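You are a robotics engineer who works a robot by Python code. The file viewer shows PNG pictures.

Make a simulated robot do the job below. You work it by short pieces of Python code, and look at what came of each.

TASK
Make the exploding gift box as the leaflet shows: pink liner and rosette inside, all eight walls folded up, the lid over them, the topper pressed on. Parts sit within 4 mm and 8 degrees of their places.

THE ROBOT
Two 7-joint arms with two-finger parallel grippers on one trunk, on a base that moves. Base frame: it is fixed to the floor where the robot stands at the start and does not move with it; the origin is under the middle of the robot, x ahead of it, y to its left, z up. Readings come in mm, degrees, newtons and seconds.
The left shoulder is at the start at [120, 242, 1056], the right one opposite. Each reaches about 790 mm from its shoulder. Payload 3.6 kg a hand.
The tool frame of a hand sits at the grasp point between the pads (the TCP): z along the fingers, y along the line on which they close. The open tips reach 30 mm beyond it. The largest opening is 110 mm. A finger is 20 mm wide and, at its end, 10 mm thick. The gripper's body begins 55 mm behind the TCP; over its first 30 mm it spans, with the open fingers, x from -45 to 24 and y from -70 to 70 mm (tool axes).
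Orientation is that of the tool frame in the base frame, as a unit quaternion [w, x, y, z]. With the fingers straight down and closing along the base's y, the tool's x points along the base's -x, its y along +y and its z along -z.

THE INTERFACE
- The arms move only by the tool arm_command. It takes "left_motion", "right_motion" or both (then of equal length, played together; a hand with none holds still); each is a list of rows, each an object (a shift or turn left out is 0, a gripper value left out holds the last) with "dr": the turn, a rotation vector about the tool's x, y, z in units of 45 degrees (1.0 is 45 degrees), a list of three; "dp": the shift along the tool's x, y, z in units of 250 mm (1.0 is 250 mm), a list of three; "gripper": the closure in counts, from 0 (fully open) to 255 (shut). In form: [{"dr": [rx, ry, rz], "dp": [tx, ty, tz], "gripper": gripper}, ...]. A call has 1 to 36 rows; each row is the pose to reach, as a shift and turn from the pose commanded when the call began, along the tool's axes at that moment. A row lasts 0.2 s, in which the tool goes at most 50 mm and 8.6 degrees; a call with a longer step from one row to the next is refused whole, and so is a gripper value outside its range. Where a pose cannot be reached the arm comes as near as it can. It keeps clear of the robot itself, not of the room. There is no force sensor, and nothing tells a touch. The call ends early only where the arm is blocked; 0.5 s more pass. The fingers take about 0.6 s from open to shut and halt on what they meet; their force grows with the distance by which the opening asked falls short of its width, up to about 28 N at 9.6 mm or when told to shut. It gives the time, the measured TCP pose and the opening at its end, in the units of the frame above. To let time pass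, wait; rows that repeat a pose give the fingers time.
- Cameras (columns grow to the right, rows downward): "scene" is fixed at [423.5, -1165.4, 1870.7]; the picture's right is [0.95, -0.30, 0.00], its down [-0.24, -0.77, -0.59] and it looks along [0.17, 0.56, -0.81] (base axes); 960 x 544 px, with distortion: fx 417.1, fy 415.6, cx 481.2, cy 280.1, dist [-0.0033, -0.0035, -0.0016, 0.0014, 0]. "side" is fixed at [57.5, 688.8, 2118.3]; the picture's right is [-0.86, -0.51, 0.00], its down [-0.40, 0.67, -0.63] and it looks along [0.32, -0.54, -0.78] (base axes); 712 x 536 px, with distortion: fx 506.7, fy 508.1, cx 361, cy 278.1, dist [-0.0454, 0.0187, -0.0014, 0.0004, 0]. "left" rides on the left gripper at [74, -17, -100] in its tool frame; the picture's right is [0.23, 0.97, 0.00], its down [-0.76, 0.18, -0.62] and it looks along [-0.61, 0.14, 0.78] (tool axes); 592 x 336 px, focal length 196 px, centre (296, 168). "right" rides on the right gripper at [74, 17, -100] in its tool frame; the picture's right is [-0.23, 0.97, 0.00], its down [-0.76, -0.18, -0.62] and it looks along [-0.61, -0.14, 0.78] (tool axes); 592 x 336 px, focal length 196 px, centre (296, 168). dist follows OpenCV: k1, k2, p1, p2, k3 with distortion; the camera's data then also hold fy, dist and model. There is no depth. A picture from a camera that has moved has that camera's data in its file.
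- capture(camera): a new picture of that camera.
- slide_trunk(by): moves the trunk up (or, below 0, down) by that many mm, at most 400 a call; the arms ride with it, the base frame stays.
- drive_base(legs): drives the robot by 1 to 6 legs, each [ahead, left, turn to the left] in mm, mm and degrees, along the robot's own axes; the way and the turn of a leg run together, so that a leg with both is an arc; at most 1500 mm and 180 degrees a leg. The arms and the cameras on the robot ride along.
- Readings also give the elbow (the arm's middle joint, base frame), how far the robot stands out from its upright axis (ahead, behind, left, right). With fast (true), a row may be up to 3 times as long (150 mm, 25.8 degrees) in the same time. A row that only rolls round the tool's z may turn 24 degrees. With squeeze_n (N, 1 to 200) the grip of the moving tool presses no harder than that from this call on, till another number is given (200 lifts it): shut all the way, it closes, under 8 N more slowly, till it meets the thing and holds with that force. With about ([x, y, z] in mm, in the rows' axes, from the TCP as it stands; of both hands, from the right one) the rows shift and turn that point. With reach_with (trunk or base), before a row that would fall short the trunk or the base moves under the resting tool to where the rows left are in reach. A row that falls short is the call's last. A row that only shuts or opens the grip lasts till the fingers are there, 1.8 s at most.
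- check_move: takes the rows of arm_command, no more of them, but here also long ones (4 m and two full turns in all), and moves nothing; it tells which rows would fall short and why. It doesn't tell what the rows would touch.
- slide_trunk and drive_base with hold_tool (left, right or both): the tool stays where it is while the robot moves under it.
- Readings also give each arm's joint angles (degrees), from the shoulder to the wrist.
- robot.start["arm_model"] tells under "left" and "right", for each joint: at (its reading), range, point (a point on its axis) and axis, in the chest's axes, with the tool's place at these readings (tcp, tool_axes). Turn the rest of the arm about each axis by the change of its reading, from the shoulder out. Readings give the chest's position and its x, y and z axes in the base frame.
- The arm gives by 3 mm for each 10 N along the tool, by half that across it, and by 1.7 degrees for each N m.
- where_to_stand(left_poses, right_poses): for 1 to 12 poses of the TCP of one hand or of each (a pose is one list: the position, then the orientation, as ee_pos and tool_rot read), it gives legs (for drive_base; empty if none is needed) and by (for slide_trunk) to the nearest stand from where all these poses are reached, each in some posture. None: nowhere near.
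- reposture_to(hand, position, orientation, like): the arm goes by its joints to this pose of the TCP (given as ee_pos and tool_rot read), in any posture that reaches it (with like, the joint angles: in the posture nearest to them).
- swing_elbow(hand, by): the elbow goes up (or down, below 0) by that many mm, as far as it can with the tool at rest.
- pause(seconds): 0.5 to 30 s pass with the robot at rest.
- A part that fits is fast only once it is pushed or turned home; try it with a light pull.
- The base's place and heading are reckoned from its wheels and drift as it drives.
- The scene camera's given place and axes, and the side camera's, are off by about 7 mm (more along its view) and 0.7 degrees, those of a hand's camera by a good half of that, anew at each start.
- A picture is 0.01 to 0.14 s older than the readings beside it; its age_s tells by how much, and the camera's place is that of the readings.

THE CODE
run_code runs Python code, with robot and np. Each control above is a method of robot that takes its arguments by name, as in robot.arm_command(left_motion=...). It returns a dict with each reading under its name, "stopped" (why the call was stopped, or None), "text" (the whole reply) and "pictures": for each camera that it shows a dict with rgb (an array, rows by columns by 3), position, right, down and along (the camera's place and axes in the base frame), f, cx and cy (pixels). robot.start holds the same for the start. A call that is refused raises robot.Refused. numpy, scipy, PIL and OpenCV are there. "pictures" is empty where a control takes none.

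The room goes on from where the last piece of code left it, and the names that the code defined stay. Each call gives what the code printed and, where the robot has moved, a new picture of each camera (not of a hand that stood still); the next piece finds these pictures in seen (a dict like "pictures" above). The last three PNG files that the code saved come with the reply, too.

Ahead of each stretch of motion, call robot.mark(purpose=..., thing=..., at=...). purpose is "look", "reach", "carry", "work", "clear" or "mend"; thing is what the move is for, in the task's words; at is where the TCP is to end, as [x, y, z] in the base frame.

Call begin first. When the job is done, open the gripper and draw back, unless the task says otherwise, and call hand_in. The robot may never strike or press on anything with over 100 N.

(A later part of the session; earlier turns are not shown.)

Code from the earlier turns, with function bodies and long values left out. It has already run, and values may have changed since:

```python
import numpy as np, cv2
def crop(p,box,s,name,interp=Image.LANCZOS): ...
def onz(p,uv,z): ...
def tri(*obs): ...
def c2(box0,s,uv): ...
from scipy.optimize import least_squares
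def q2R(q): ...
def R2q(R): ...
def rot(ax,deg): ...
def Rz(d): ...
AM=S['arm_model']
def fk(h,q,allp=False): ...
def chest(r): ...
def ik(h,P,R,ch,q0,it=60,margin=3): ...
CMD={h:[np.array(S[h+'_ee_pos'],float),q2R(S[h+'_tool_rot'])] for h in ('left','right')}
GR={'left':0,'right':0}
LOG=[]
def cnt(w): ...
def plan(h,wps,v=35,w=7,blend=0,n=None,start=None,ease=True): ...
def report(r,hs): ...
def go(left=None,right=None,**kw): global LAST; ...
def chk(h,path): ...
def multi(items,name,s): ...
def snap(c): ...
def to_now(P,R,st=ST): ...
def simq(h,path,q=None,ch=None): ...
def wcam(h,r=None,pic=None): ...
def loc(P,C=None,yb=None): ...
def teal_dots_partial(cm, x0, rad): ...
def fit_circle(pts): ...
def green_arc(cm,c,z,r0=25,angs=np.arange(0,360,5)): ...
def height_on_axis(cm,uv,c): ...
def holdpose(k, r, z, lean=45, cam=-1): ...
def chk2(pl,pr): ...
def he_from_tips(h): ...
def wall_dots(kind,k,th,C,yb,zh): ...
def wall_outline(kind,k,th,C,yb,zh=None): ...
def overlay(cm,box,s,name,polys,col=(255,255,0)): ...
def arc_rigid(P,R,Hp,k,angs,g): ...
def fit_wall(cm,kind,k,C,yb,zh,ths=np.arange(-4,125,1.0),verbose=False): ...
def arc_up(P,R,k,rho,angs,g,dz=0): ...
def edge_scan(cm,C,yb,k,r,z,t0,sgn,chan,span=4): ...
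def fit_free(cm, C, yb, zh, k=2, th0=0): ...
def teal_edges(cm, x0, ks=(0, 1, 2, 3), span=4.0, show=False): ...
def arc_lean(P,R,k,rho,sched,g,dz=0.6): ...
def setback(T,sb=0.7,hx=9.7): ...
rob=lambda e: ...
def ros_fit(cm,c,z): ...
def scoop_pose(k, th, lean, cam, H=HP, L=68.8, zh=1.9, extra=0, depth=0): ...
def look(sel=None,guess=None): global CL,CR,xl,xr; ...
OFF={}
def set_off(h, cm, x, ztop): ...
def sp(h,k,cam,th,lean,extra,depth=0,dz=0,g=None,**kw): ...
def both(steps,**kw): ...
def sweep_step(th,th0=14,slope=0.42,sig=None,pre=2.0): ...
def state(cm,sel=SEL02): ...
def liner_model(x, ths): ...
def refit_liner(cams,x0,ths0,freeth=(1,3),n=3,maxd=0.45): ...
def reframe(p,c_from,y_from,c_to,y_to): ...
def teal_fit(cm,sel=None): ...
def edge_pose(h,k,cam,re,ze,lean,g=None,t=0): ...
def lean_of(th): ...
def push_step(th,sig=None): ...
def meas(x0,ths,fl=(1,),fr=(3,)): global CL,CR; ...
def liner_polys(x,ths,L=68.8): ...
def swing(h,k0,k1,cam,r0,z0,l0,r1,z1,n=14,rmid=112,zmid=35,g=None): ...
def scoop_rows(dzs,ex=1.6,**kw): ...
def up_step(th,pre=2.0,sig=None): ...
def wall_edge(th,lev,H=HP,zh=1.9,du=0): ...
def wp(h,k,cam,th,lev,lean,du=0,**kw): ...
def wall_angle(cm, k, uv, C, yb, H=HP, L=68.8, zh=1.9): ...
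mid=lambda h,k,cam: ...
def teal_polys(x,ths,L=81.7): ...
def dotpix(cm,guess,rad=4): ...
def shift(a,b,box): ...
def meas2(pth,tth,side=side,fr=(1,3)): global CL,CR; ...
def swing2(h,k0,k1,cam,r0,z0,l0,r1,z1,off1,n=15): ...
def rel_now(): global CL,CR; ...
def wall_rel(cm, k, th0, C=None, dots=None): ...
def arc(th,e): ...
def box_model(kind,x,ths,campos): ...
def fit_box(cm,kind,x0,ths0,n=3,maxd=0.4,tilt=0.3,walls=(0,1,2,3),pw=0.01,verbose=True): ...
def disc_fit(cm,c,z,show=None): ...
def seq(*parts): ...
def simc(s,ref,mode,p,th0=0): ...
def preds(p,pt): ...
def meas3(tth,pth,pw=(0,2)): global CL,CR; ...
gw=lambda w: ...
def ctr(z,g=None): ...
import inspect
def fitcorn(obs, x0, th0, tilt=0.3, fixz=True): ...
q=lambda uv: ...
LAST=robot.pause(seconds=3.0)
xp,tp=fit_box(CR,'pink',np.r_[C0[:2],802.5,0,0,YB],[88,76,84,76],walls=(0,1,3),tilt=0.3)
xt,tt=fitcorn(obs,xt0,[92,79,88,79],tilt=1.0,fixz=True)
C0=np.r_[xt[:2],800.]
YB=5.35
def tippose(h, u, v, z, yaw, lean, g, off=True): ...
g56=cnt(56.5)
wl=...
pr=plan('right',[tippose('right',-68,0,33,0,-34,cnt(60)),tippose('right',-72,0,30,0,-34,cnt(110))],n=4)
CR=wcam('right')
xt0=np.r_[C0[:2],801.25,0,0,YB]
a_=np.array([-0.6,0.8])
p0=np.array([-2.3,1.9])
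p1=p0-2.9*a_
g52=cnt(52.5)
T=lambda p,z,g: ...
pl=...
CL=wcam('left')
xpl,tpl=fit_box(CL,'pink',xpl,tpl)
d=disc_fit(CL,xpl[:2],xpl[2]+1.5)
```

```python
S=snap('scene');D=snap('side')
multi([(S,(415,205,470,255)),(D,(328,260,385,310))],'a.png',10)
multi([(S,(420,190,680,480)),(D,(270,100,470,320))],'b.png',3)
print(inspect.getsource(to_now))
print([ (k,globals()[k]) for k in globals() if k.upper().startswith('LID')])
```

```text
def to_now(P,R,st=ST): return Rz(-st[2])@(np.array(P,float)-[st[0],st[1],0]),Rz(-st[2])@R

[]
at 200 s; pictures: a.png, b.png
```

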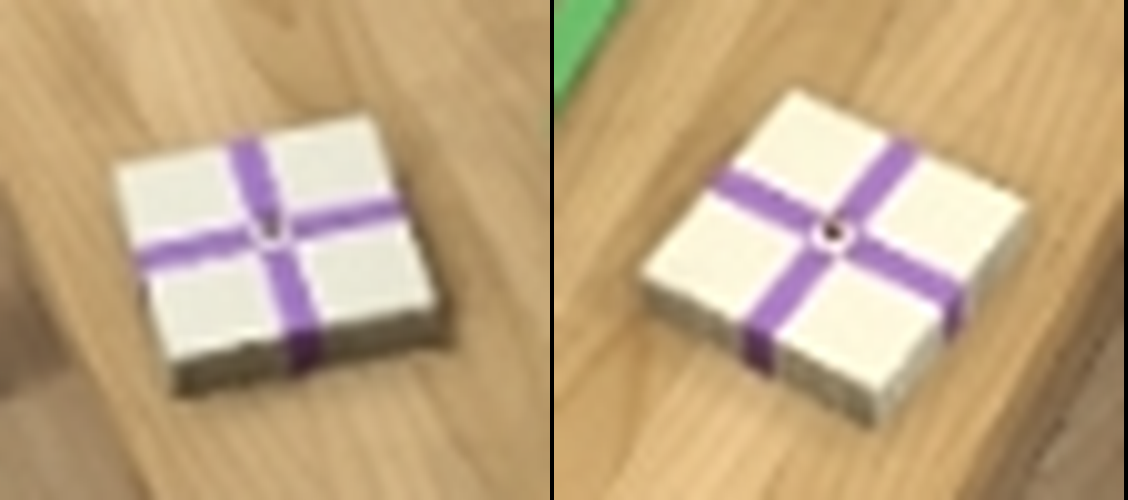

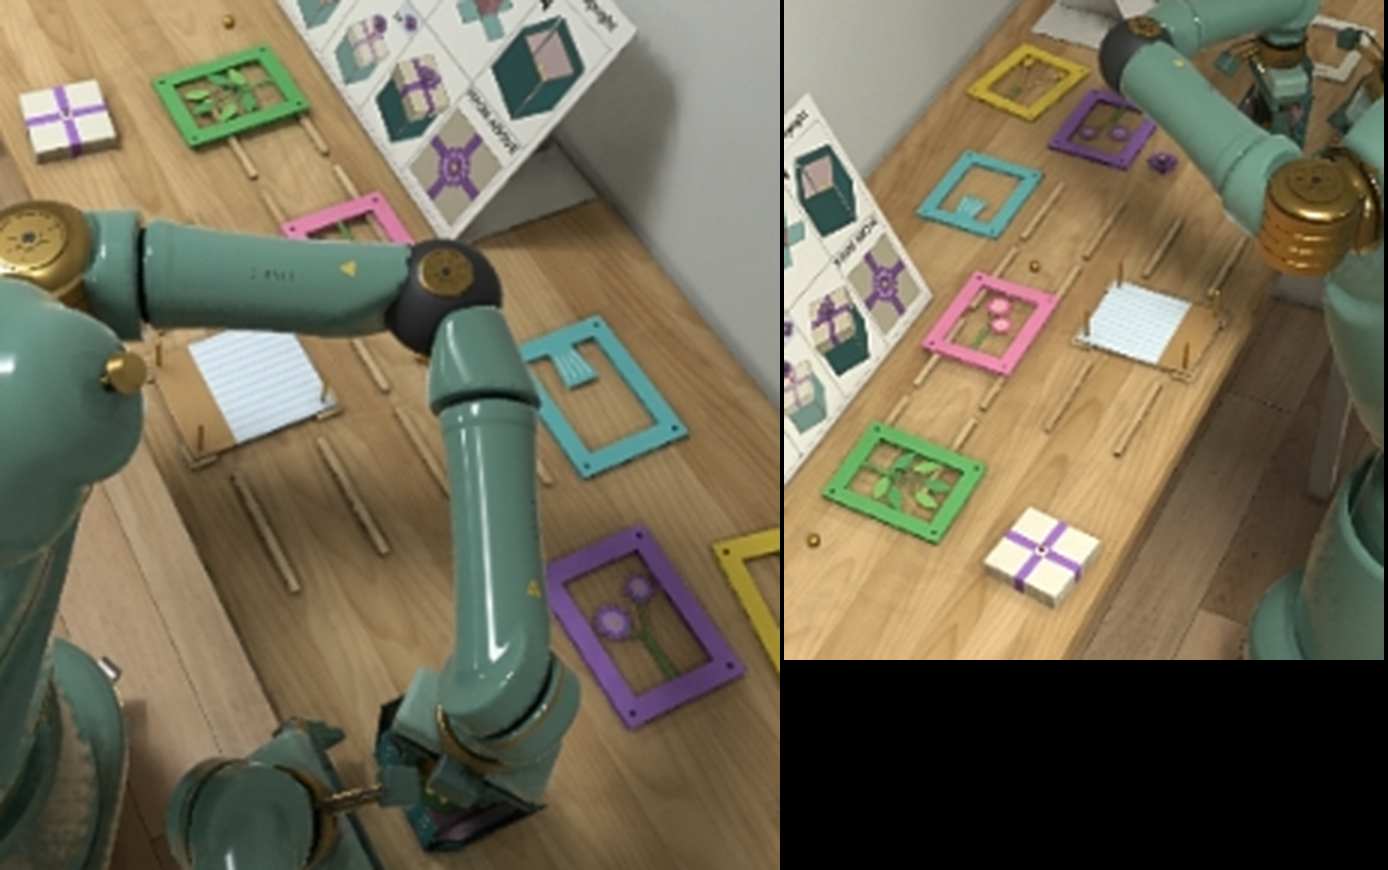

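```python
sc=[c2((415,205),10,p) for p in [(113,166),(371,114),(437,303),(170,361)]]
sd=[c2((328,260),10,(p[0]-554,p[1])) for p in [(879,390),(640,270),(795,88),(1029,205)]]
Pc=[]
for a,b in zip(sc,sd):
    X,e=tri((S,a),(D,b));Pc.append(X);print(X.round(1),e,onz(S,a,825).round(1),onz(D,b,825).round(1))
Pc=np.array(Pc);c=Pc.mean(0);print(c,[np.linalg.norm(Pc[i]-Pc[(i+1)%4]).round(1) for i in range(4)])
print([round(float(np.degrees(np.arctan2(*(Pc[(i+1)%4]-Pc[i])[1::-1]))),1) for i in range(4)])
co=Rz(-1.3)@(c-np.array([C0[0]+7,C0[1]+3,0]))+np.r_[C0[:2],0];print('odom',co)
ch=chest(LAST);q0=np.array(LAST['left_joint angles'])
for lean in (0,15,25):
  for yaw in (0,90,180):
    R=Rz(yaw+1)@rot([0,1,0],lean)@np.diag([1.,-1,-1]);P=np.r_[co[:2],808]-30*R[:,2]
    path=plan('left',[tippose('left',0,0,130,37,0,0),(np.array([740,-750,960.]),Rz(42+(yaw-42)*.25)@np.diag([1.,-1,-1]),0),(np.array([740,-450,960.]),Rz(42+(yaw-42)*.65)@rot([0,1,0],lean*.6)@np.diag([1.,-1,-1]),0),(P+[0,0,90],R,0),(P,R,0)],v=45,w=8)
    qq,e=simq('left',path)
    pb=tippose('left',0,0,66,0,lean,0)
    back=plan('left',[(P+[0,0,90],R,0),(np.array([740,-450,960.]),Rz(5+(yaw-5)*.65)@rot([0,1,0],lean)@np.diag([1.,-1,-1]),0),(np.array([740,-750,960.]),Rz(5+(yaw-5)*.25)@rot([0,1,0],lean)@np.diag([1.,-1,-1]),0),pb],start=(P,R,0),v=45,w=8)
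    print(lean,yaw,len(path),qq,e,len(back),simq('left',back,qq))
```

```text
[ 549.7 -143.1  823.6] [7.6, 7.6] [ 542.1 -147.6  825. ] [ 557.1 -142.3  825. ]
[ 641.4 -144.8  823.2] [7.6, 7.6] [ 633.5 -150.1  825. ] [ 648.7 -144.1  825. ]
[ 639.3 -236.9  822.7] [7.1, 7.1] [ 631.7 -242.1  825. ] [ 645.9 -235.8  825. ]
[ 547.5 -234.7  821.6] [7.1, 7.1] [ 540.2 -240.5  825. ] [ 553.7 -232.4  825. ]
[ 594.48 -189.88  822.77] [np.float64(91.7), np.float64(92.2), np.float64(91.8), np.float64(91.7)]
[-1.1, -91.3, 178.6, 88.7]
odom [ 605.45 -190.64  822.77]
0 0 24 [ 134.  144.  -88.   97.  141. -161. -129.] 39.8 22 (array([ 100.,   10.,  -77.,   92.,  129., -128.,  -18.]), 35.1)
0 90 24 [ 134.  144.  -88.   96.  141. -161.  -39.] 39.7 22 (array([ 103.,   10.,  -81.,   92.,  129., -123.,  -21.]), 35.1)
0 180 25 [ 134.  144.  -88.   96.  141. -161.   51.] 39.8 26 (array([ 101.,   10.,  -78.,   92.,  129., -126.,  -19.]), 35.2)
15 0 24 [ 128.  144.  -94.  100.  142. -161. -124.] 3.1 22 (array([-63., 144.,  80., 110., 130., -74., -53.]), 91.1)
15 90 25 [ 133.  144.  -87.   85.  152. -161.  -45.] 20.1 22 (array([  97.,   12.,  -73.,   85.,  137., -123.,  -29.]), 16.8)
15 180 25 [ 143.  144.  -81.   90.  138. -161.   41.] 71.8 25 (array([ 121.,   12., -107.,   85.,  148.,  -89.,  -53.]), 66.4)
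25 0 24 [ 113.  137.  -99.   96.  138. -145. -133.] 0.2 22 (array([-63., 144.,  78., 106., 140., -72., -61.]), 87.7)
25 90 25 [ 131.  144.  -88.   79.  160. -161.  -49.] 18.6 22 (array([  90.,   10.,  -63.,   79.,  143., -132.,  -28.]), 19.8)
25 180 25 [ 153.  144.  -73.   85.  133. -161.   30.] 88.0 25 (array([ 122.,   12., -113.,   79.,  161.,  -87.,  -65.]), 82.8)
at 200 s; pictures: none, as the robot has not moved
```

```python
DN=np.diag([1.,-1,-1])
rng=np.random.default_rng(0);rg=np.array(AM['left']['range'])
for lean in (0,20):
  for yaw in (0,90,180,270):
    R=Rz(yaw-2.6)@rot([0,1,0],lean)@DN;P=np.r_[co[:2],808]-30*R[:,2];sols=[]
    for i in range(40):
        qq,e=ik('left',P,R,ch,rg[:,0]+(rg[:,1]-rg[:,0])*rng.random(7),it=80)
        if e<0.5: sols.append((np.min(np.minimum(qq-rg[:,0],rg[:,1]-qq)),qq))
    sols.sort(key=lambda s:-s[0])
    print(lean,yaw,len(sols))
    for m,qq in sols[:3]:
        pts=fk('left',qq,True)[2];print('   ',round(m),qq.round(0),'elbow',(ch[0]+ch[1]@pts[3]).round(0))
```

```text
0 0 23
    37 [  82.   50.  101.  107.  -33. -126.   95.] elbow [ 755. -434.  978.]
    37 [120.  52.  91. 107. -68. -91.  75.] elbow [ 759. -427. 1096.]
    36 [  81.   50.  102.  107.  -31. -128.   96.] elbow [ 753. -434.  975.]
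0 90 23
    34 [ 80.  49. 102. 107.  57. 130. -86.] elbow [ 752. -433.  969.]
    29 [141.  52.  85. 107.  55.  73. -60.] elbow [ 737. -415. 1155.]
    19 [-40. 128. -94. 107.  55.  75. -60.] elbow [ 739. -416. 1150.]
0 180 25
    37 [ 95.  51.  98. 107.  59. 113.  12.] elbow [ 763. -433. 1020.]
    37 [ 104.   52.   96.  107.  -55. -105.  -99.] elbow [ 764. -432. 1047.]
    37 [ 120.   52.   91.  107.  -68.  -91. -105.] elbow [ 759. -426. 1096.]
0 270 23
    32 [  77.   49.  102.  107.  -26. -132.    9.] elbow [ 749. -433.  963.]
    32 [138.  52.  86. 107. -82. -76. -18.] elbow [ 741. -417. 1147.]
    31 [  76.   49.  103.  107.  -25. -133.   10.] elbow [ 748. -433.  960.]
20 0 28
    44 [  85.   43.   98.  100.  -59. -109.   98.] elbow [ 769. -467.  977.]
    44 [  77.   42.   98.  100.  -49. -119.  102.] elbow [ 759. -465.  949.]
    42 [ 128.   47.   96.  100.   39.   69. -126.] elbow [ 765. -449. 1123.]
20 90 26
    48 [117.  64.  93.  86.  35. 116. -70.] elbow [ 725. -374. 1075.]
    33 [ 96.  63. 102.  86.  36. 131. -82.] elbow [ 728. -379. 1029.]
    32 [138.  64.  85.  86.  32. 103. -61.] elbow [ 712. -367. 1116.]
20 180 20
    29 [  92.   60.  105.  110.  -20. -135.  -92.] elbow [ 736. -391. 1017.]
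    29 [  91.   60.  105.  110.  -20. -135.  -91.] elbow [ 736. -391. 1016.]
    25 [ -18.  122. -110.  110.   62.   83.   10.] elbow [ 687. -368. 1177.]
20 270 29
    20 [ 93.  39. 101. 124.  85.  97. 103.] elbow [ 783. -491.  998.]
    20 [  75.   36.  103.  124.  -20. -116.   -2.] elbow [ 760. -492.  928.]
    20 [  72.   36.  103.  124.  -17. -119.    1.] elbow [ 754. -492.  917.]
at 200 s; pictures: none, as the robot has not moved
```

```python
def lidpose(yaw,lean,z=808,c=None,g=0):
    c=co if c is None else c
    R=Rz(yaw-2.6)@rot([0,1,0],lean)@DN;return (np.r_[c[:2],z]-30*R[:,2],R,g)
def topath(yaw,lean):
    P,R,_=lidpose(yaw,lean)
    return plan('left',[tippose('left',0,0,130,37,0,0),(np.array([770,-750,960.]),Rz(42+(yaw-42)*.25)@rot([0,1,0],lean*.3)@DN,0),(np.array([770,-450,960.]),Rz(42+(yaw-42)*.65)@rot([0,1,0],lean*.7)@DN,0),(P+[0,0,90],R,0),(P,R,0)],v=45,w=8,blend=60)
for lean,yaw in ((0,0),(0,90),(15,0),(15,90),(25,0),(25,90),(20,180)):
    p=topath(yaw,lean);print(lean,yaw,len(p),chk('left',p))
P,R,_=lidpose(90,20)
print(robot.where_to_stand(left_poses=[list(map(float,np.r_[P,R2q(R)]))])['text'])
```

```text
0 0 24 left hand would fall short: row 22, 23, 24 (row 22: joint 2, 6 at its end (1 is at the shoulder); short by 44.0 mm and 2.0 degrees; another posture of the arm reaches the last pose; with reach_with the robot looks for a place from which the rows are in reach)
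0 90 24 left hand would fall short: row 22, 23, 24 (row 22: joint 2, 6 at its end (1 is at the shoulder); short by 44.0 mm and 2.0 degrees; another posture of the arm reaches the last pose; with reach_with the robot looks for a place from which the rows are in reach)
15 0 24 every row is in reach
15 90 24 left hand would fall short: row 23, 24 (row 23: joint 2, 6 at its end (1 is at the shoulder); short by 12.0 mm and 0.0 degrees; another posture of the arm reaches the last pose; with reach_with the robot looks for a place from which the rows are in reach)
25 0 24 every row is in reach
25 90 24 every row is in reach
20 180 24 left hand would fall short: row 20, 21, 22, 23, 24 (row 20: joint 2, 5, 6 at its end (1 is at the shoulder); short by 41.0 mm and 6.0 degrees; another posture of the arm reaches the last pose; with reach_with the robot looks for a place from which the rows are in reach)
legs: []
by: 0.0
at 200 s; pictures: scene, side
```

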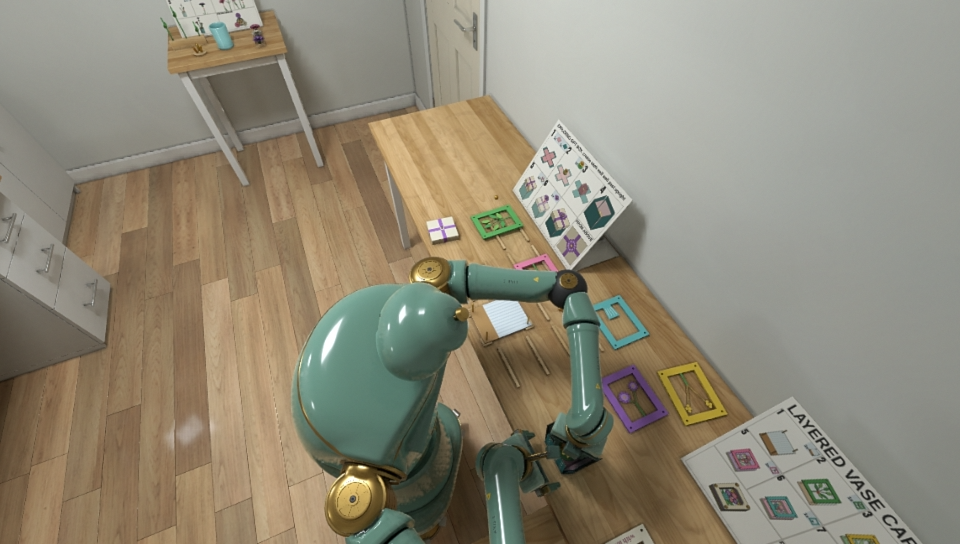

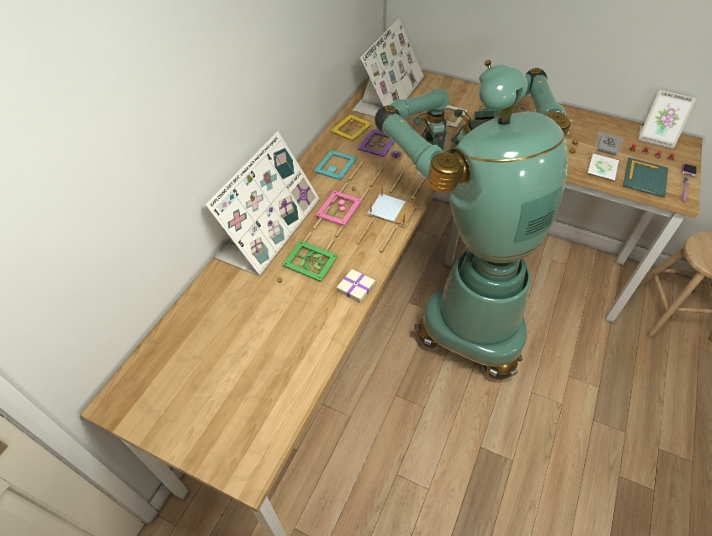

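```python
for a,b in [((514,190),(259,275)),((571,272),(319,197)),((559,121),(207,206)),((632,200),(278,132))]: print(tri((S,a),(D,b)))
LEANL=28
Rl=lambda yaw,lean:Rz(yaw)@rot([0,1,0],lean)@DN
Pg,Rg,_=lidpose(0,LEANL,z=810)
p2=p1-1.0*a_
out_w=[tippose('left',p2[0],p2[1],100,37,0,g56),tippose('left',12,50,125,31,7,cnt(70)),(np.array([715,-750,945.]),Rl(20,18),cnt(90)),(np.array([710,-480,945.]),Rl(5,26),0),(np.array([660,-270,935.]),Rg,0),(Pg+[0,0,62],Rg,0)]
out=plan('left',out_w,v=46,w=7.5,blend=40)
print(len(out),chk('left',out),simq('left',out))
back_w=[(Pg+[0,0,70],Rg,0),(np.array([660,-270,935.]),Rg,0),(np.array([715,-480,945.]),Rl(0,LEANL),0),(np.array([735,-750,945.]),Rl(3,LEANL),0),tippose('left',10,60,115,0,LEANL,0),tippose('left',-5,0,105,0,LEANL-3,0)]
trip=out_w+[(Pg,Rg,0)]+back_w+[tippose('left',-3,0,69,0,LEANL,0)]
print(chk('left',trip))
qq=simq('left',out+[(Pg,Rg,0)])[0];print(qq)
back=plan('left',back_w,start=(Pg,Rg,0),v=46,w=7.5,blend=40)
q_=qq.copy()
for p in back:
    q_,e=ik('left',p[0],p[1],ch,q_);print(p[0].round(),q_.round(),round(e,1),(ch[0]+ch[1]@fk('left',q_,True)[2][3]).round(0))
for ln in (34,36,38): print(ln,simq('right',[tippose('right',-55,0,28,0,-ln+1,0),tippose('right',-38,0,27,0,-ln,0)]))
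```

```text
(array([901.46, -64.95, 803.7 ]), [5.8, 5.8])
(array([ 940.94, -486.09,  808.97]), [5.6, 5.6])
(array([1046.17,  -53.45, 1057.13]), [4.6, 4.6])
(array([1085.08, -467.24, 1061.2 ]), [4.1, 4.1])
21 left hand would fall short: row 11, 12, 13, 14, 15, 16, 17, 18, 19, 20, 21 (row 11: joint 1, 5 at its end (1 is at the shoulder); short by 19.0 mm and 1.0 degrees; another posture of the arm reaches the last pose; with reach_with the robot looks for a place from which the rows are in reach) (array([  68.,  137.,  -88.,   97.,  143., -109., -161.]), 19.4)
left hand would fall short: row 4, 5, 6, 7, 8, 9, 10, 11 (row 4: joint 1, 5 at its end (1 is at the shoulder); short by 129.0 mm and 9.0 degrees; another posture of the arm reaches the last pose; with reach_with the robot looks for a place from which the rows are in reach)
[  74.  132.  -98.   96.  135. -102. -162.]
[ 620. -191.  858.] [  72.  133.  -94.   97.  138. -104. -161.] 0.0 [ 469. -282. 1164.]
[ 624. -200.  900.] [  67.  137.  -87.   99.  144. -109. -159.] 0.0 [ 465. -293. 1188.]
[ 641. -233.  922.] [  62.  137.  -80.  103.  149. -111. -154.] 0.0 [ 474. -302. 1207.]
[ 658. -272.  932.] [  58.  137.  -74.  108.  153. -110. -148.] 0.0 [ 486. -309. 1220.]
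[ 671. -313.  937.] [  54.  137.  -68.  113.  156. -109. -142.] 0.0 [ 499. -315. 1229.]
[ 682. -356.  939.] [  50.  136.  -61.  117.  159. -107. -135.] 0.0 [ 515. -321. 1235.]
[ 694. -398.  941.] [  46.  134.  -54.  121.  161. -106. -128.] 0.5 [ 534. -324. 1237.]
[ 705. -440.  943.] [  54.  122.  -46.  123.  161. -117. -106.] 15.6 [ 561. -300. 1185.]
[ 714. -483.  945.] [  27.  136.  -33.  125.  161.  -89. -125.] 19.4 [ 589. -370. 1269.]
[ 718. -527.  945.] [  32.  114.  -19.  125.  161. -110.  -93.] 28.6 [ 626. -322. 1176.]
[ 722. -570.  945.] [  21.  114.   -7.  126.  161. -104.  -89.] 29.6 [ 645. -338. 1184.]
[ 725. -614.  945.] [ 13. 116.   1. 124. 161. -97. -87.] 38.8 [ 659. -352. 1191.]
[ 728. -658.  945.] [ -22.  106.   44.  124.  161. -109.  -66.] 30.3 [ 704. -362. 1126.]
[ 731. -701.  945.] [ -36.  115.   56.  120.  161. -103.  -66.] 20.0 [ 736. -405. 1138.]
[ 733. -745.  945.] [ -63.  121.   87.  115.  161. -113.  -52.] 14.1 [ 769. -445. 1090.]
[ 730. -789.  944.] [ -63.  130.   87.  110.  161. -110.  -51.] 2.3 [ 786. -495. 1096.]
[ 725. -832.  943.] [ -63.  138.   86.  104.  160. -107.  -50.] 0.0 [ 794. -537. 1101.]
[ 719. -875.  942.] [ -63.  144.   85.  100.  158. -102.  -51.] 7.2 [ 796. -569. 1104.]
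[ 713. -919.  939.] [-63. 144.  85. 102. 153. -92. -54.] 37.8 [ 796. -569. 1104.]
[ 706. -962.  934.] [-63. 144.  84. 104. 147. -82. -55.] 69.8 [ 796. -569. 1103.]
[ 702. -983.  931.] [-63. 144.  84. 105. 143. -78. -56.] 86.0 [ 796. -569. 1103.]
34 (array([ 109.,   32., -103.,  133., -153.,   81.,   53.]), 0.1)
36 (array([ 109.,   33., -104.,  135., -156.,   81.,   54.]), 0.1)
38 (array([ 108.,   34., -104.,  136., -160.,   81.,   56.]), 0.1)
at 200 s; pictures: scene, side
```

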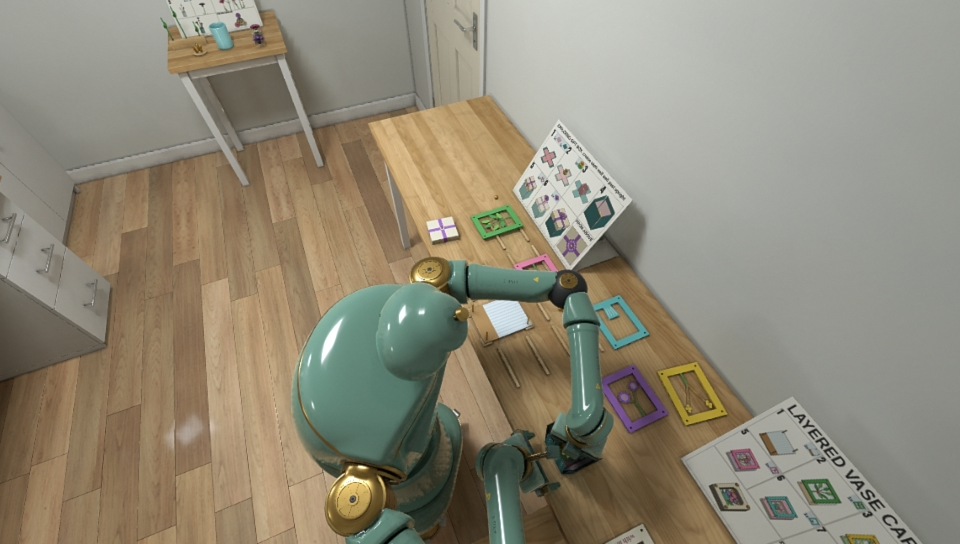

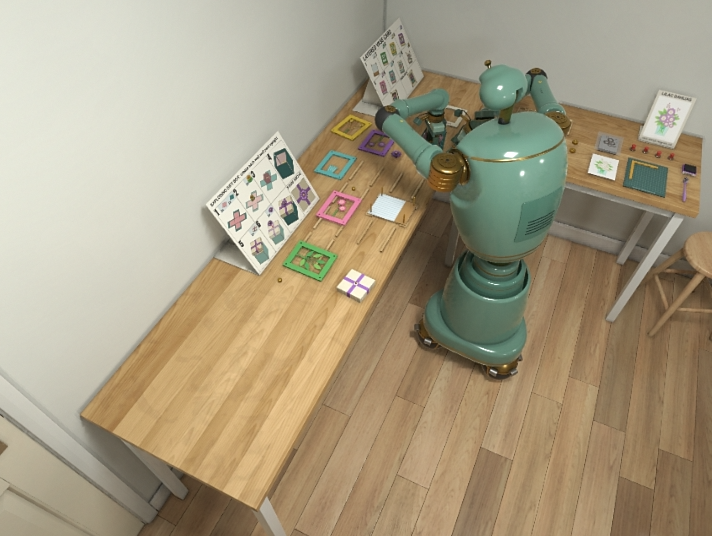

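```python
B0=np.array([262.2,-722.1,0])
def ride(p,a): return (Rz(a)@(p[0]-B0)+B0,Rz(a)@p[1])+tuple(p[2:])
upL=plan('left',[tippose('left',p2[0],p2[1],95,37,0,g56),tippose('left',8,8,120,34,6,cnt(75))],v=35,w=7,blend=10)
upR=plan('right',[tippose('right',-70,0,115,0,-32,0)],v=35)
print(chk2(upL,upR),simq('left',upL),simq('right',upR))
qL=simq('left',upL)[0]
for a in (40,50,55):
    ch2=(Rz(a)@(ch[0]-B0)+B0,Rz(a)@ch[1])
    Pg,Rg,_=lidpose(90,LEANL,z=810)
    st=ride(upL[-1],a)
    pth=plan('left',[(Pg+[10,-30,85],Rg,0),(Pg+[0,0,55],Rg,0),(Pg,Rg,0)],start=st,v=46,w=7.5,blend=30)
    q1_,e=simq('left',pth,qL,ch2)
    lift=plan('left',[(Pg+[0,0,60],Rg,0),(Pg+[15,-70,105],Rl(80,LEANL),0)],start=(Pg,Rg,0),v=46,w=7.5,blend=20)
    q2_,e2=simq('left',lift,q1_,ch2)
    st2=ride(lift[-1],-a)
    fin=plan('left',[tippose('left',25,45,118,0,LEANL,0),tippose('left',-5,0,105,0,LEANL-3,0),tippose('left',-3,0,69,0,LEANL,0)],start=st2,v=46,w=7.5,blend=20)
    print(a,st[0].round(),len(pth),q1_,e,q2_,e2,st2[0].round(),len(fin),simq('left',fin,q2_,ch))
```

```text
every row is in reach (array([ 120.,   16.,  -93.,   93.,  139., -103.,   -2.]), 0.2) (array([ 121.,   36.,  -94.,  139., -134.,   87.,   47.]), 0.0)
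40 [ 762. -630.  949.] 13 [ 101.   86.  -93.   89.  150. -105.  -70.] 0.0 [ 135.   83. -112.  101.  161. -117.  -50.] 5.3 [ 843. -589.  941.] 11 (array([ 109.,   15.,  -92.,   78.,  152., -102.,  -51.]), 3.7)
50 [ 738. -545.  949.] 11 [  96.   69.  -85.   83.  149. -108.  -65.] 0.0 [ 107.   65.  -81.   93.  161. -122.  -45.] 1.9 [ 857. -691.  941.] 9 (array([ 102.,   14.,  -82.,   78.,  148., -111.,  -44.]), 0.4)
55 [ 721. -504.  949.] 10 [  95.   59.  -83.   78.  149. -111.  -63.] 0.0 [ 104.   55.  -78.   88.  161. -125.  -43.] 0.7 [ 858. -743.  941.] 8 (array([ 100.,   14.,  -79.,   78.,  147., -114.,  -42.]), 0.0)
at 200 s; pictures: scene, side
```

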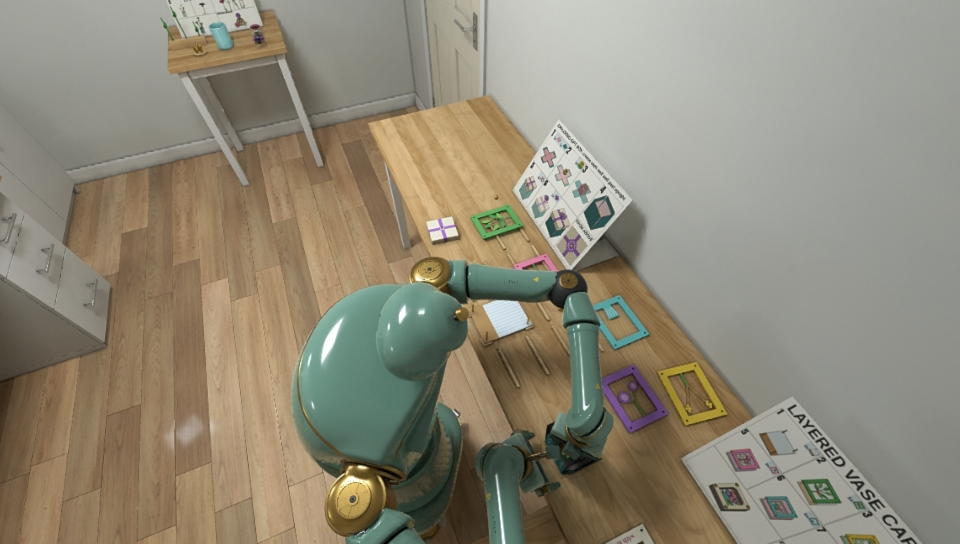

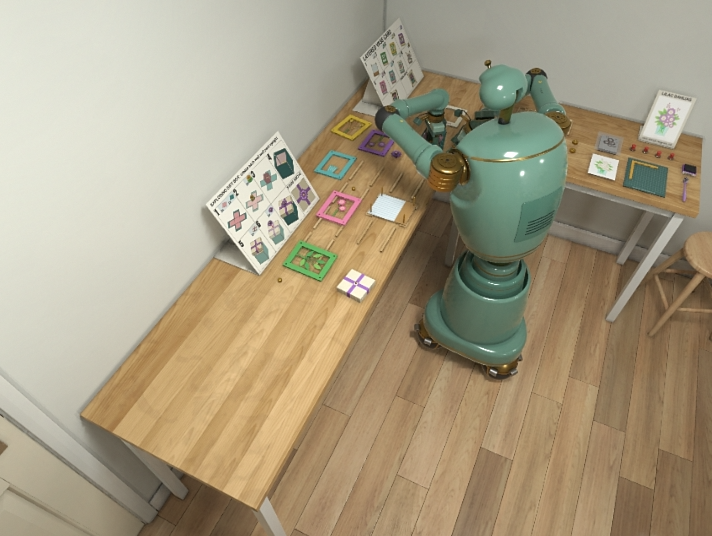

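```python
robot.mark(purpose="mend",thing="rosette (nudge to the centre)",at=[float(x) for x in T(p2,22.5,0)[0]])
p2=p1-1.1*a_
pre=[T(p2,22.5,g52),T(p2,22.5,g52)]
rel=[T(p2+0.8*a_,22.5,g56),T(p2+0.8*a_,24,g56)]
upL=plan('left',[tippose('left',p1[0],p1[1],95,37,0,g56),tippose('left',8,8,120,35,6,cnt(75))],v=32,w=7,blend=8,start=rel[-1])
upR=[(CMD['right'][0],CMD['right'][1],GR['right'])]*2+plan('right',[tippose('right',-70,0,115,0,-33,0)],n=len(upL))
go(left=pre)
robot.mark(purpose="clear",thing="rosette",at=[float(x) for x in upL[-1][0]])
go(left=rel+upL,right=upR)
CL=wcam('left');CR=wcam('right')
for cm in (CL,CR):
    try:
        x_,t_=fit_box(cm,'pink',xpl,tpl);print(loc(x_[:3]))
        d=disc_fit(cm,x_[:2],x_[2]+1.5);print(d,None if d is None else loc(np.r_[d[0],804]))
        x_,t_=fit_box(cm,'teal',xt0,tt);print(loc(x_[:3]))
    except Exception as e: print('no fit',e)
multi([(CL,(220,20,380,180)),(CR,(200,20,360,180))],'a.png',4.5)
```

```text
left t 200.9 pos [ 695.  -984.3  852.2] err [0.12 0.54 0.9 ] rot err [ 0.26 -0.02  0.1 ] w 52.6 q [112.3, 9.5, -99.7, 91.5, 125.5, -97.6, 3.1]
left t 202.8 pos [ 705.2 -972.3  949.6] err [0.93 0.51 0.96] rot err [-0.03  0.1   0.07] w 75.3 q [120.5, 15.5, -92.8, 92.7, 139.1, -103.1, -0.9]
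right t 202.8 pos [ 609.3 -991.3  941.2] err [0.3  1.2  0.74] rot err [ 0.18 -0.02  0.08] w 109.8 q [121.0, 37.2, -93.7, 139.8, -135.3, 86.3, 48.1]
pink [ 694.78 -983.78  802.68   -0.22    0.19    5.45] [88.  76.3 83.2 75.9] n [0, 0, 14, 13] res 0.06
[-0.46  0.21  2.68]
(array([ 696.18, -984.01]), 23, 0.17) [ 0.92 -0.14  4.  ]
no fit 'NoneType' object is not subscriptable
pink [ 694.48 -983.27  802.92   -0.35    0.18    5.35] [87.3 76.3 82.9 76. ] n [12, 13, 0, 13] res 0.07
[-0.71  0.76  2.92]
(array([ 694.88, -984.17]), 18, 0.14) [-0.4  -0.18  4.  ]
teal [ 695.52 -983.41  801.25   -0.      0.      5.39] [92.5 79.4 87.6 78.8] n [0, 0, 0, 1] res 0.0
[0.31 0.52 1.25]
at 203 s; pictures: scene, right, left, side, a.png
```

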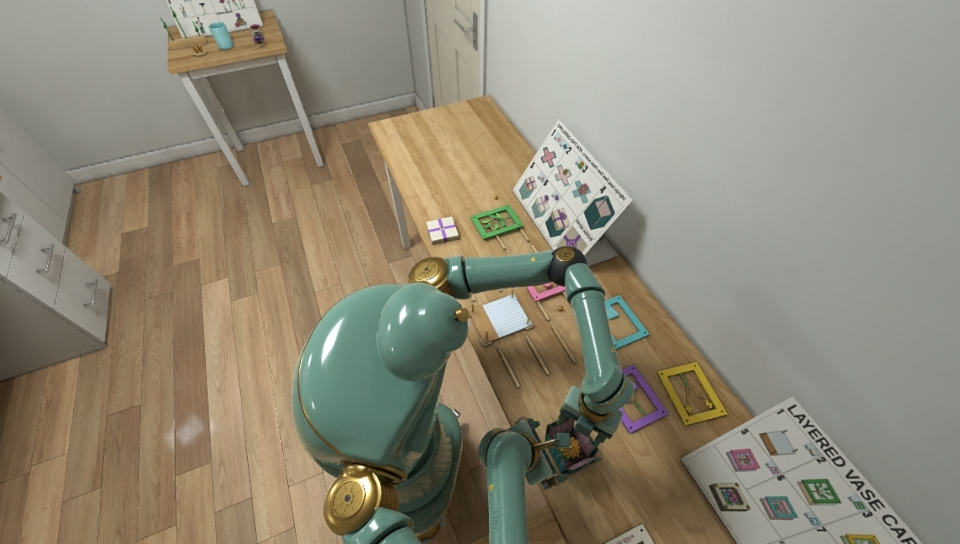

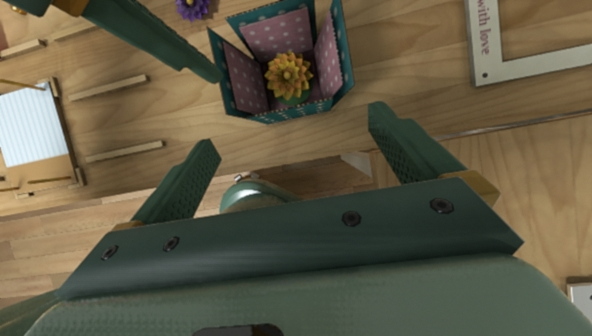

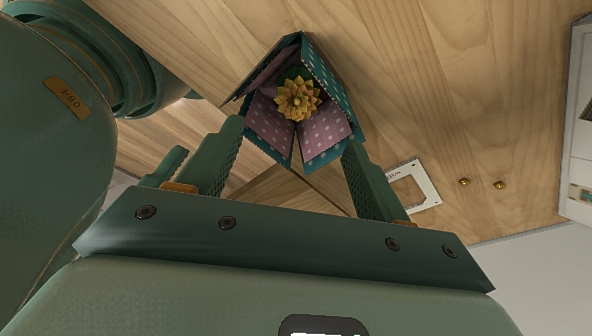

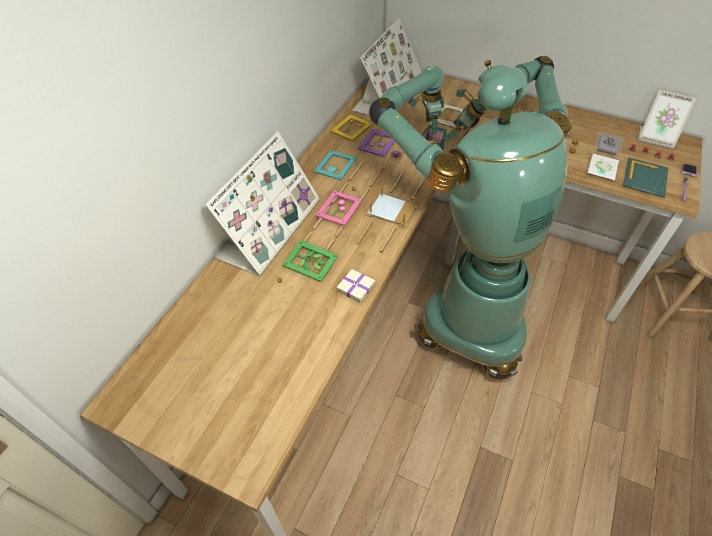

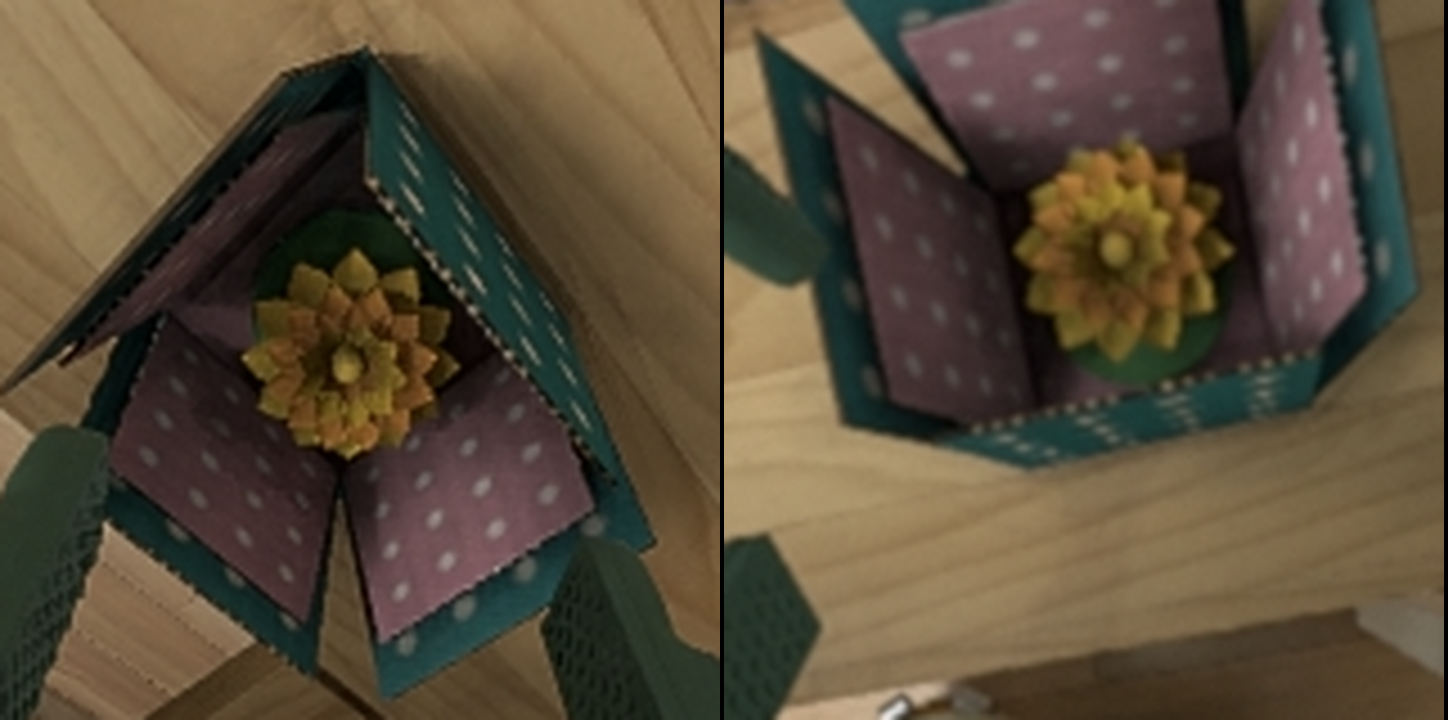

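```python
CRref,CLref=CR,CL;C0ref=C0.copy();YBref=YB;xpref=x_ if False else np.r_[694.48,-983.27,802.92,0,0,5.35]
def drive(legs):
    global LAST
    o0=np.array(LAST['robot x, y, heading'],float)
    r=robot.drive_base(legs=legs);LAST=r;LOG.append(r)
    o1=np.array(r['robot x, y, heading'],float);Q=Rz(o1[2]-o0[2])
    for h in ('left','right'):
        CMD[h]=[Q@(CMD[h][0]-np.r_[o0[:2],0])+np.r_[o1[:2],0],Q@CMD[h][1]]
    print(o0,o1,r['stopped']);report(r,('left','right'));return r
LEANL=25
Pg,Rg,_=lidpose(90,LEANL,z=810)
robot.mark(purpose="reach",thing="lid",at=[float(x) for x in Pg])
r=drive([[0,0,55]])
pth=plan('left',[(Pg+[12,-30,90],Rg,0),(Pg+[0,0,55],Rg,0)],v=46,w=7.5,blend=30)
print(len(pth),chk('left',pth+[(Pg,Rg,0)]))
```

```text
[ 262.2 -722.1  -29.8] [ 262.5 -727.7   27.7] None
left t 205.7 pos [ 707.7 -486.8  949.6] err [-3.77  2.77  0.96] rot err [ 0.06  0.16 -0.31] w 75.3 q [120.5, 15.4, -92.8, 92.7, 139.1, -103.1, -0.9]
right t 205.7 pos [ 675.  -577.6  940.4] err [-1.89  2.9  -0.06] rot err [ 0.26  0.1  -0.18] w 109.8 q [121.0, 37.2, -93.7, 139.8, -135.2, 86.3, 48.0]
9 every row is in reach
at 206 s; pictures: scene, right, left, side
```

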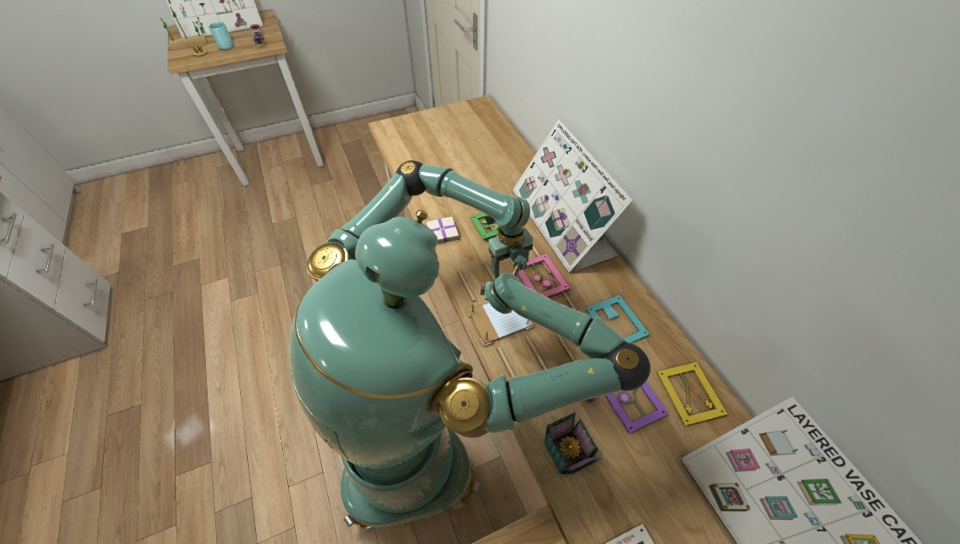

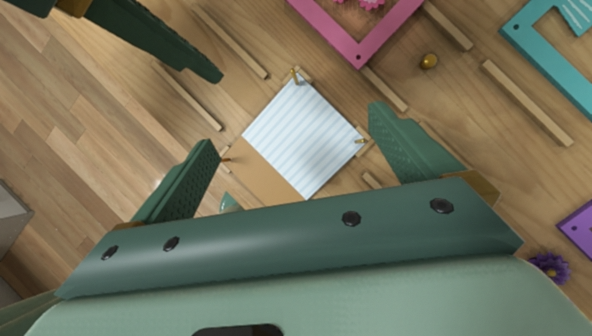

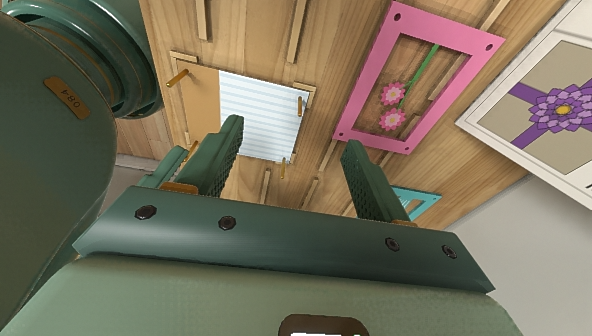

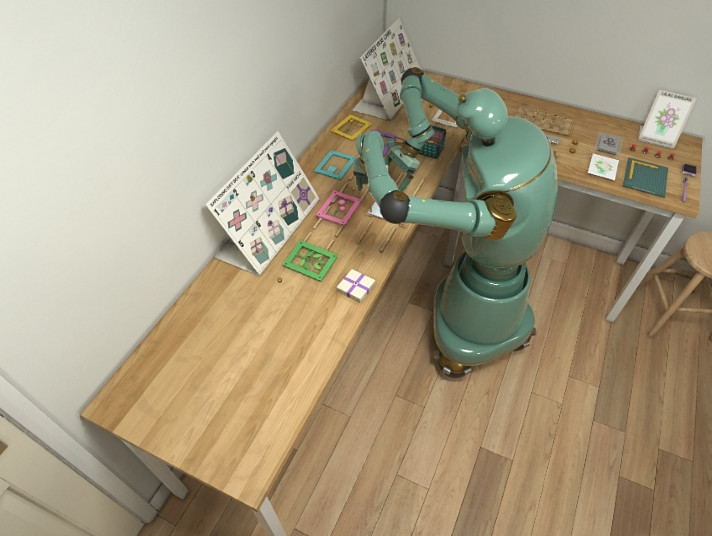

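```python
def ride_fit(r0,r1):
    ks=['left_ee_pos','right_ee_pos','left_elbow','right_elbow','chest position']
    A_=np.array([r0[k] for k in ks],float);B_=np.array([r1[k] for k in ks],float)
    s=least_squares(lambda x:((A_@Rz(x[2]).T)[:,:2]+x[:2]-B_[:,:2]).ravel(),[0,0,r1['robot x, y, heading'][2]-r0['robot x, y, heading'][2]])
    print('ride',s.x.round(2),np.abs(s.fun).max().round(2));return Rz(s.x[2]),np.r_[s.x[:2],0]
r0=LOG[-2];Q,t_=ride_fit(r0,LAST)
for h,p in (('left',upL[-1]),('right',upR[-1])): CMD[h]=[Q@p[0]+t_,Q@p[1]]
report(LAST,('left','right'))
def drive(legs):
    global LAST
    r0=LAST;r=robot.drive_base(legs=legs);LAST=r;LOG.append(r);Q,t=ride_fit(r0,r)
    for h in ('left','right'): CMD[h]=[Q@CMD[h][0]+t,Q@CMD[h][1]]
    print(r['robot x, y, heading'],r['stopped']);report(r,('left','right'));return Q,t
pth=plan('left',[(Pg+[12,-30,92],Rg,0),(Pg+[0,0,55],Rg,0)],v=46,w=7.5,blend=30)
print(chk('left',pth))
go(left=pth)
CL=wcam('left')
crop(CL,(150,20,450,230),4,'a.png')
```

```text
ride [-490.89 -556.33   57.37] 2.51
left t 205.7 pos [ 707.7 -486.8  949.6] err [-0.43  0.94  0.96] rot err [ 0.06  0.16 -0.18] w 75.3 q [120.5, 15.4, -92.8, 92.7, 139.1, -103.1, -0.9]
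right t 205.7 pos [ 675.  -577.6  940.4] err [ 1.66  0.99 -0.06] rot err [ 0.26  0.1  -0.06] w 109.8 q [121.0, 37.2, -93.7, 139.8, -135.2, 86.3, 48.0]
every row is in reach
left t 207.9 pos [ 608.4 -175.9  892.4] err [2.37 2.07 0.21] rot err [-0.24 -0.   -0.05] w 107.8 q [102.1, 54.9, -81.5, 77.7, 152.6, -120.0, -54.3]
at 208 s; pictures: scene, left, side, a.png
```

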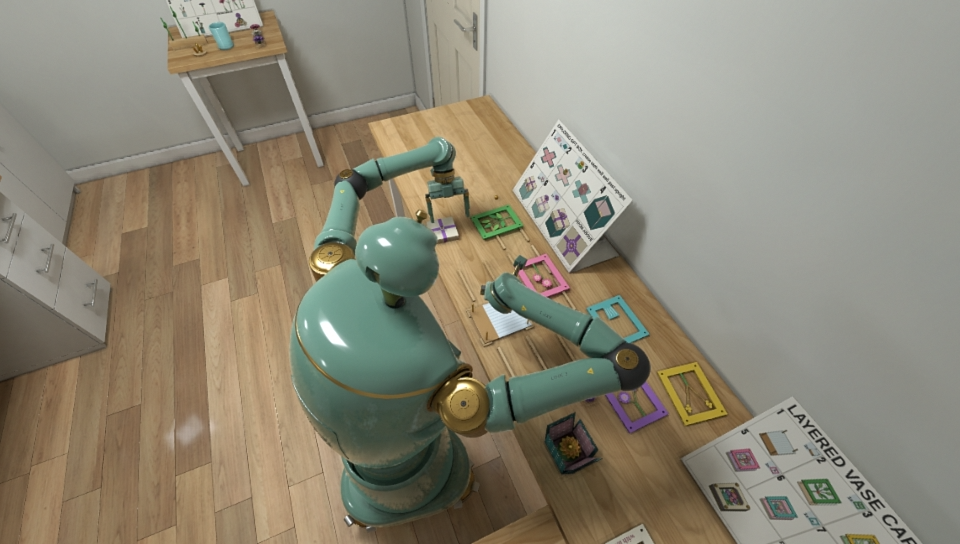

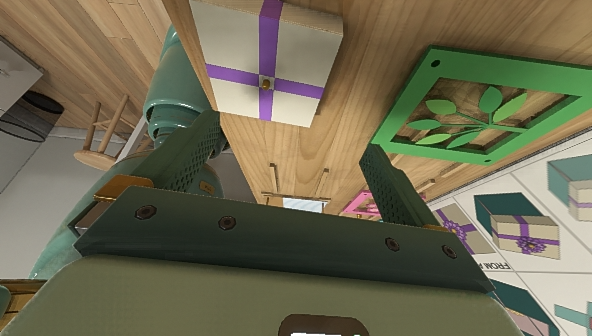

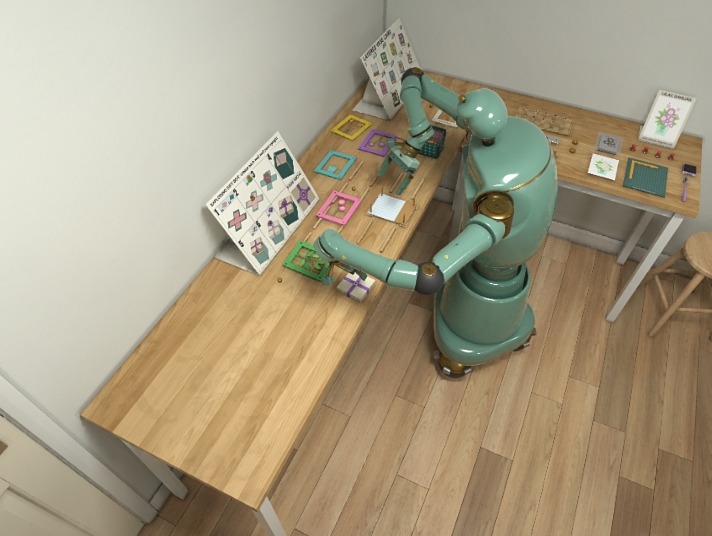

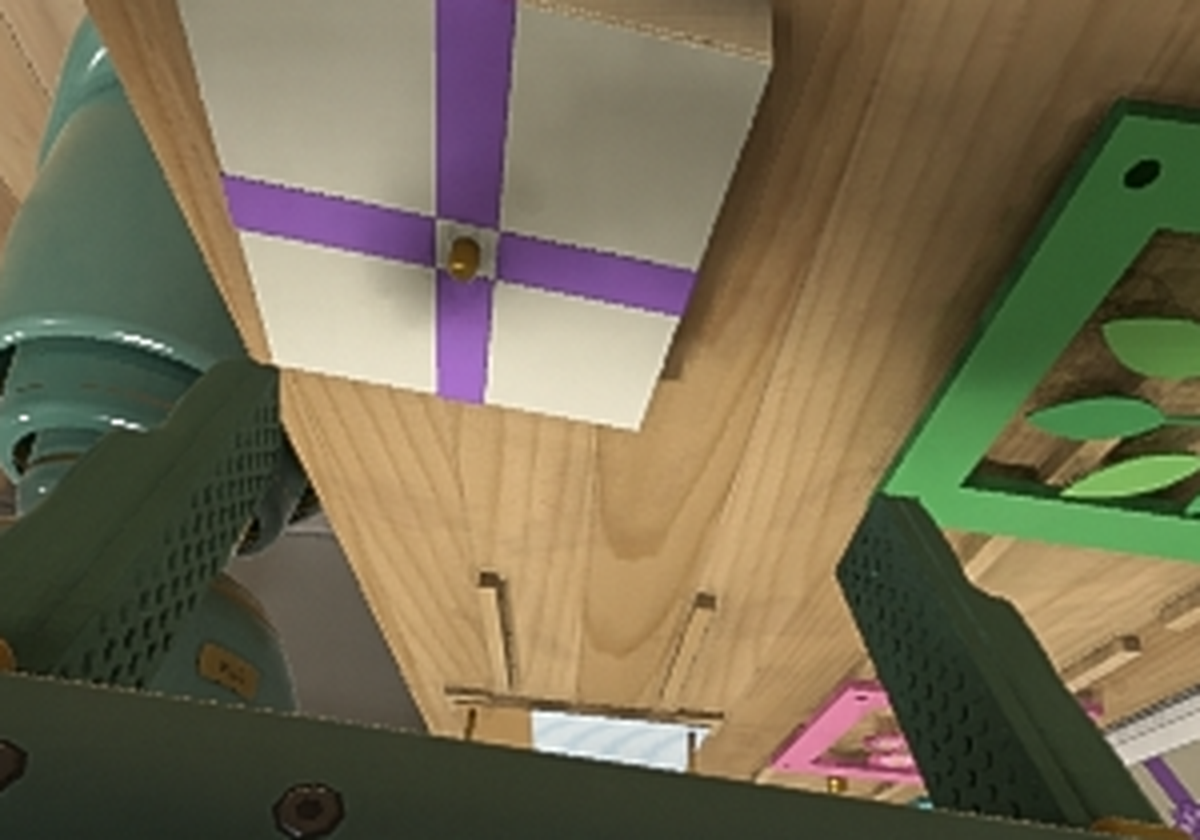

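```python
crop(CL,(175,0,365,140),6,'a.png')
print(CL['tcp'],CL['position'])
```

```text
[ 608.08 -175.99  893.23] [595.68 -69.15 950.55]
at 208 s; pictures: a.png
```

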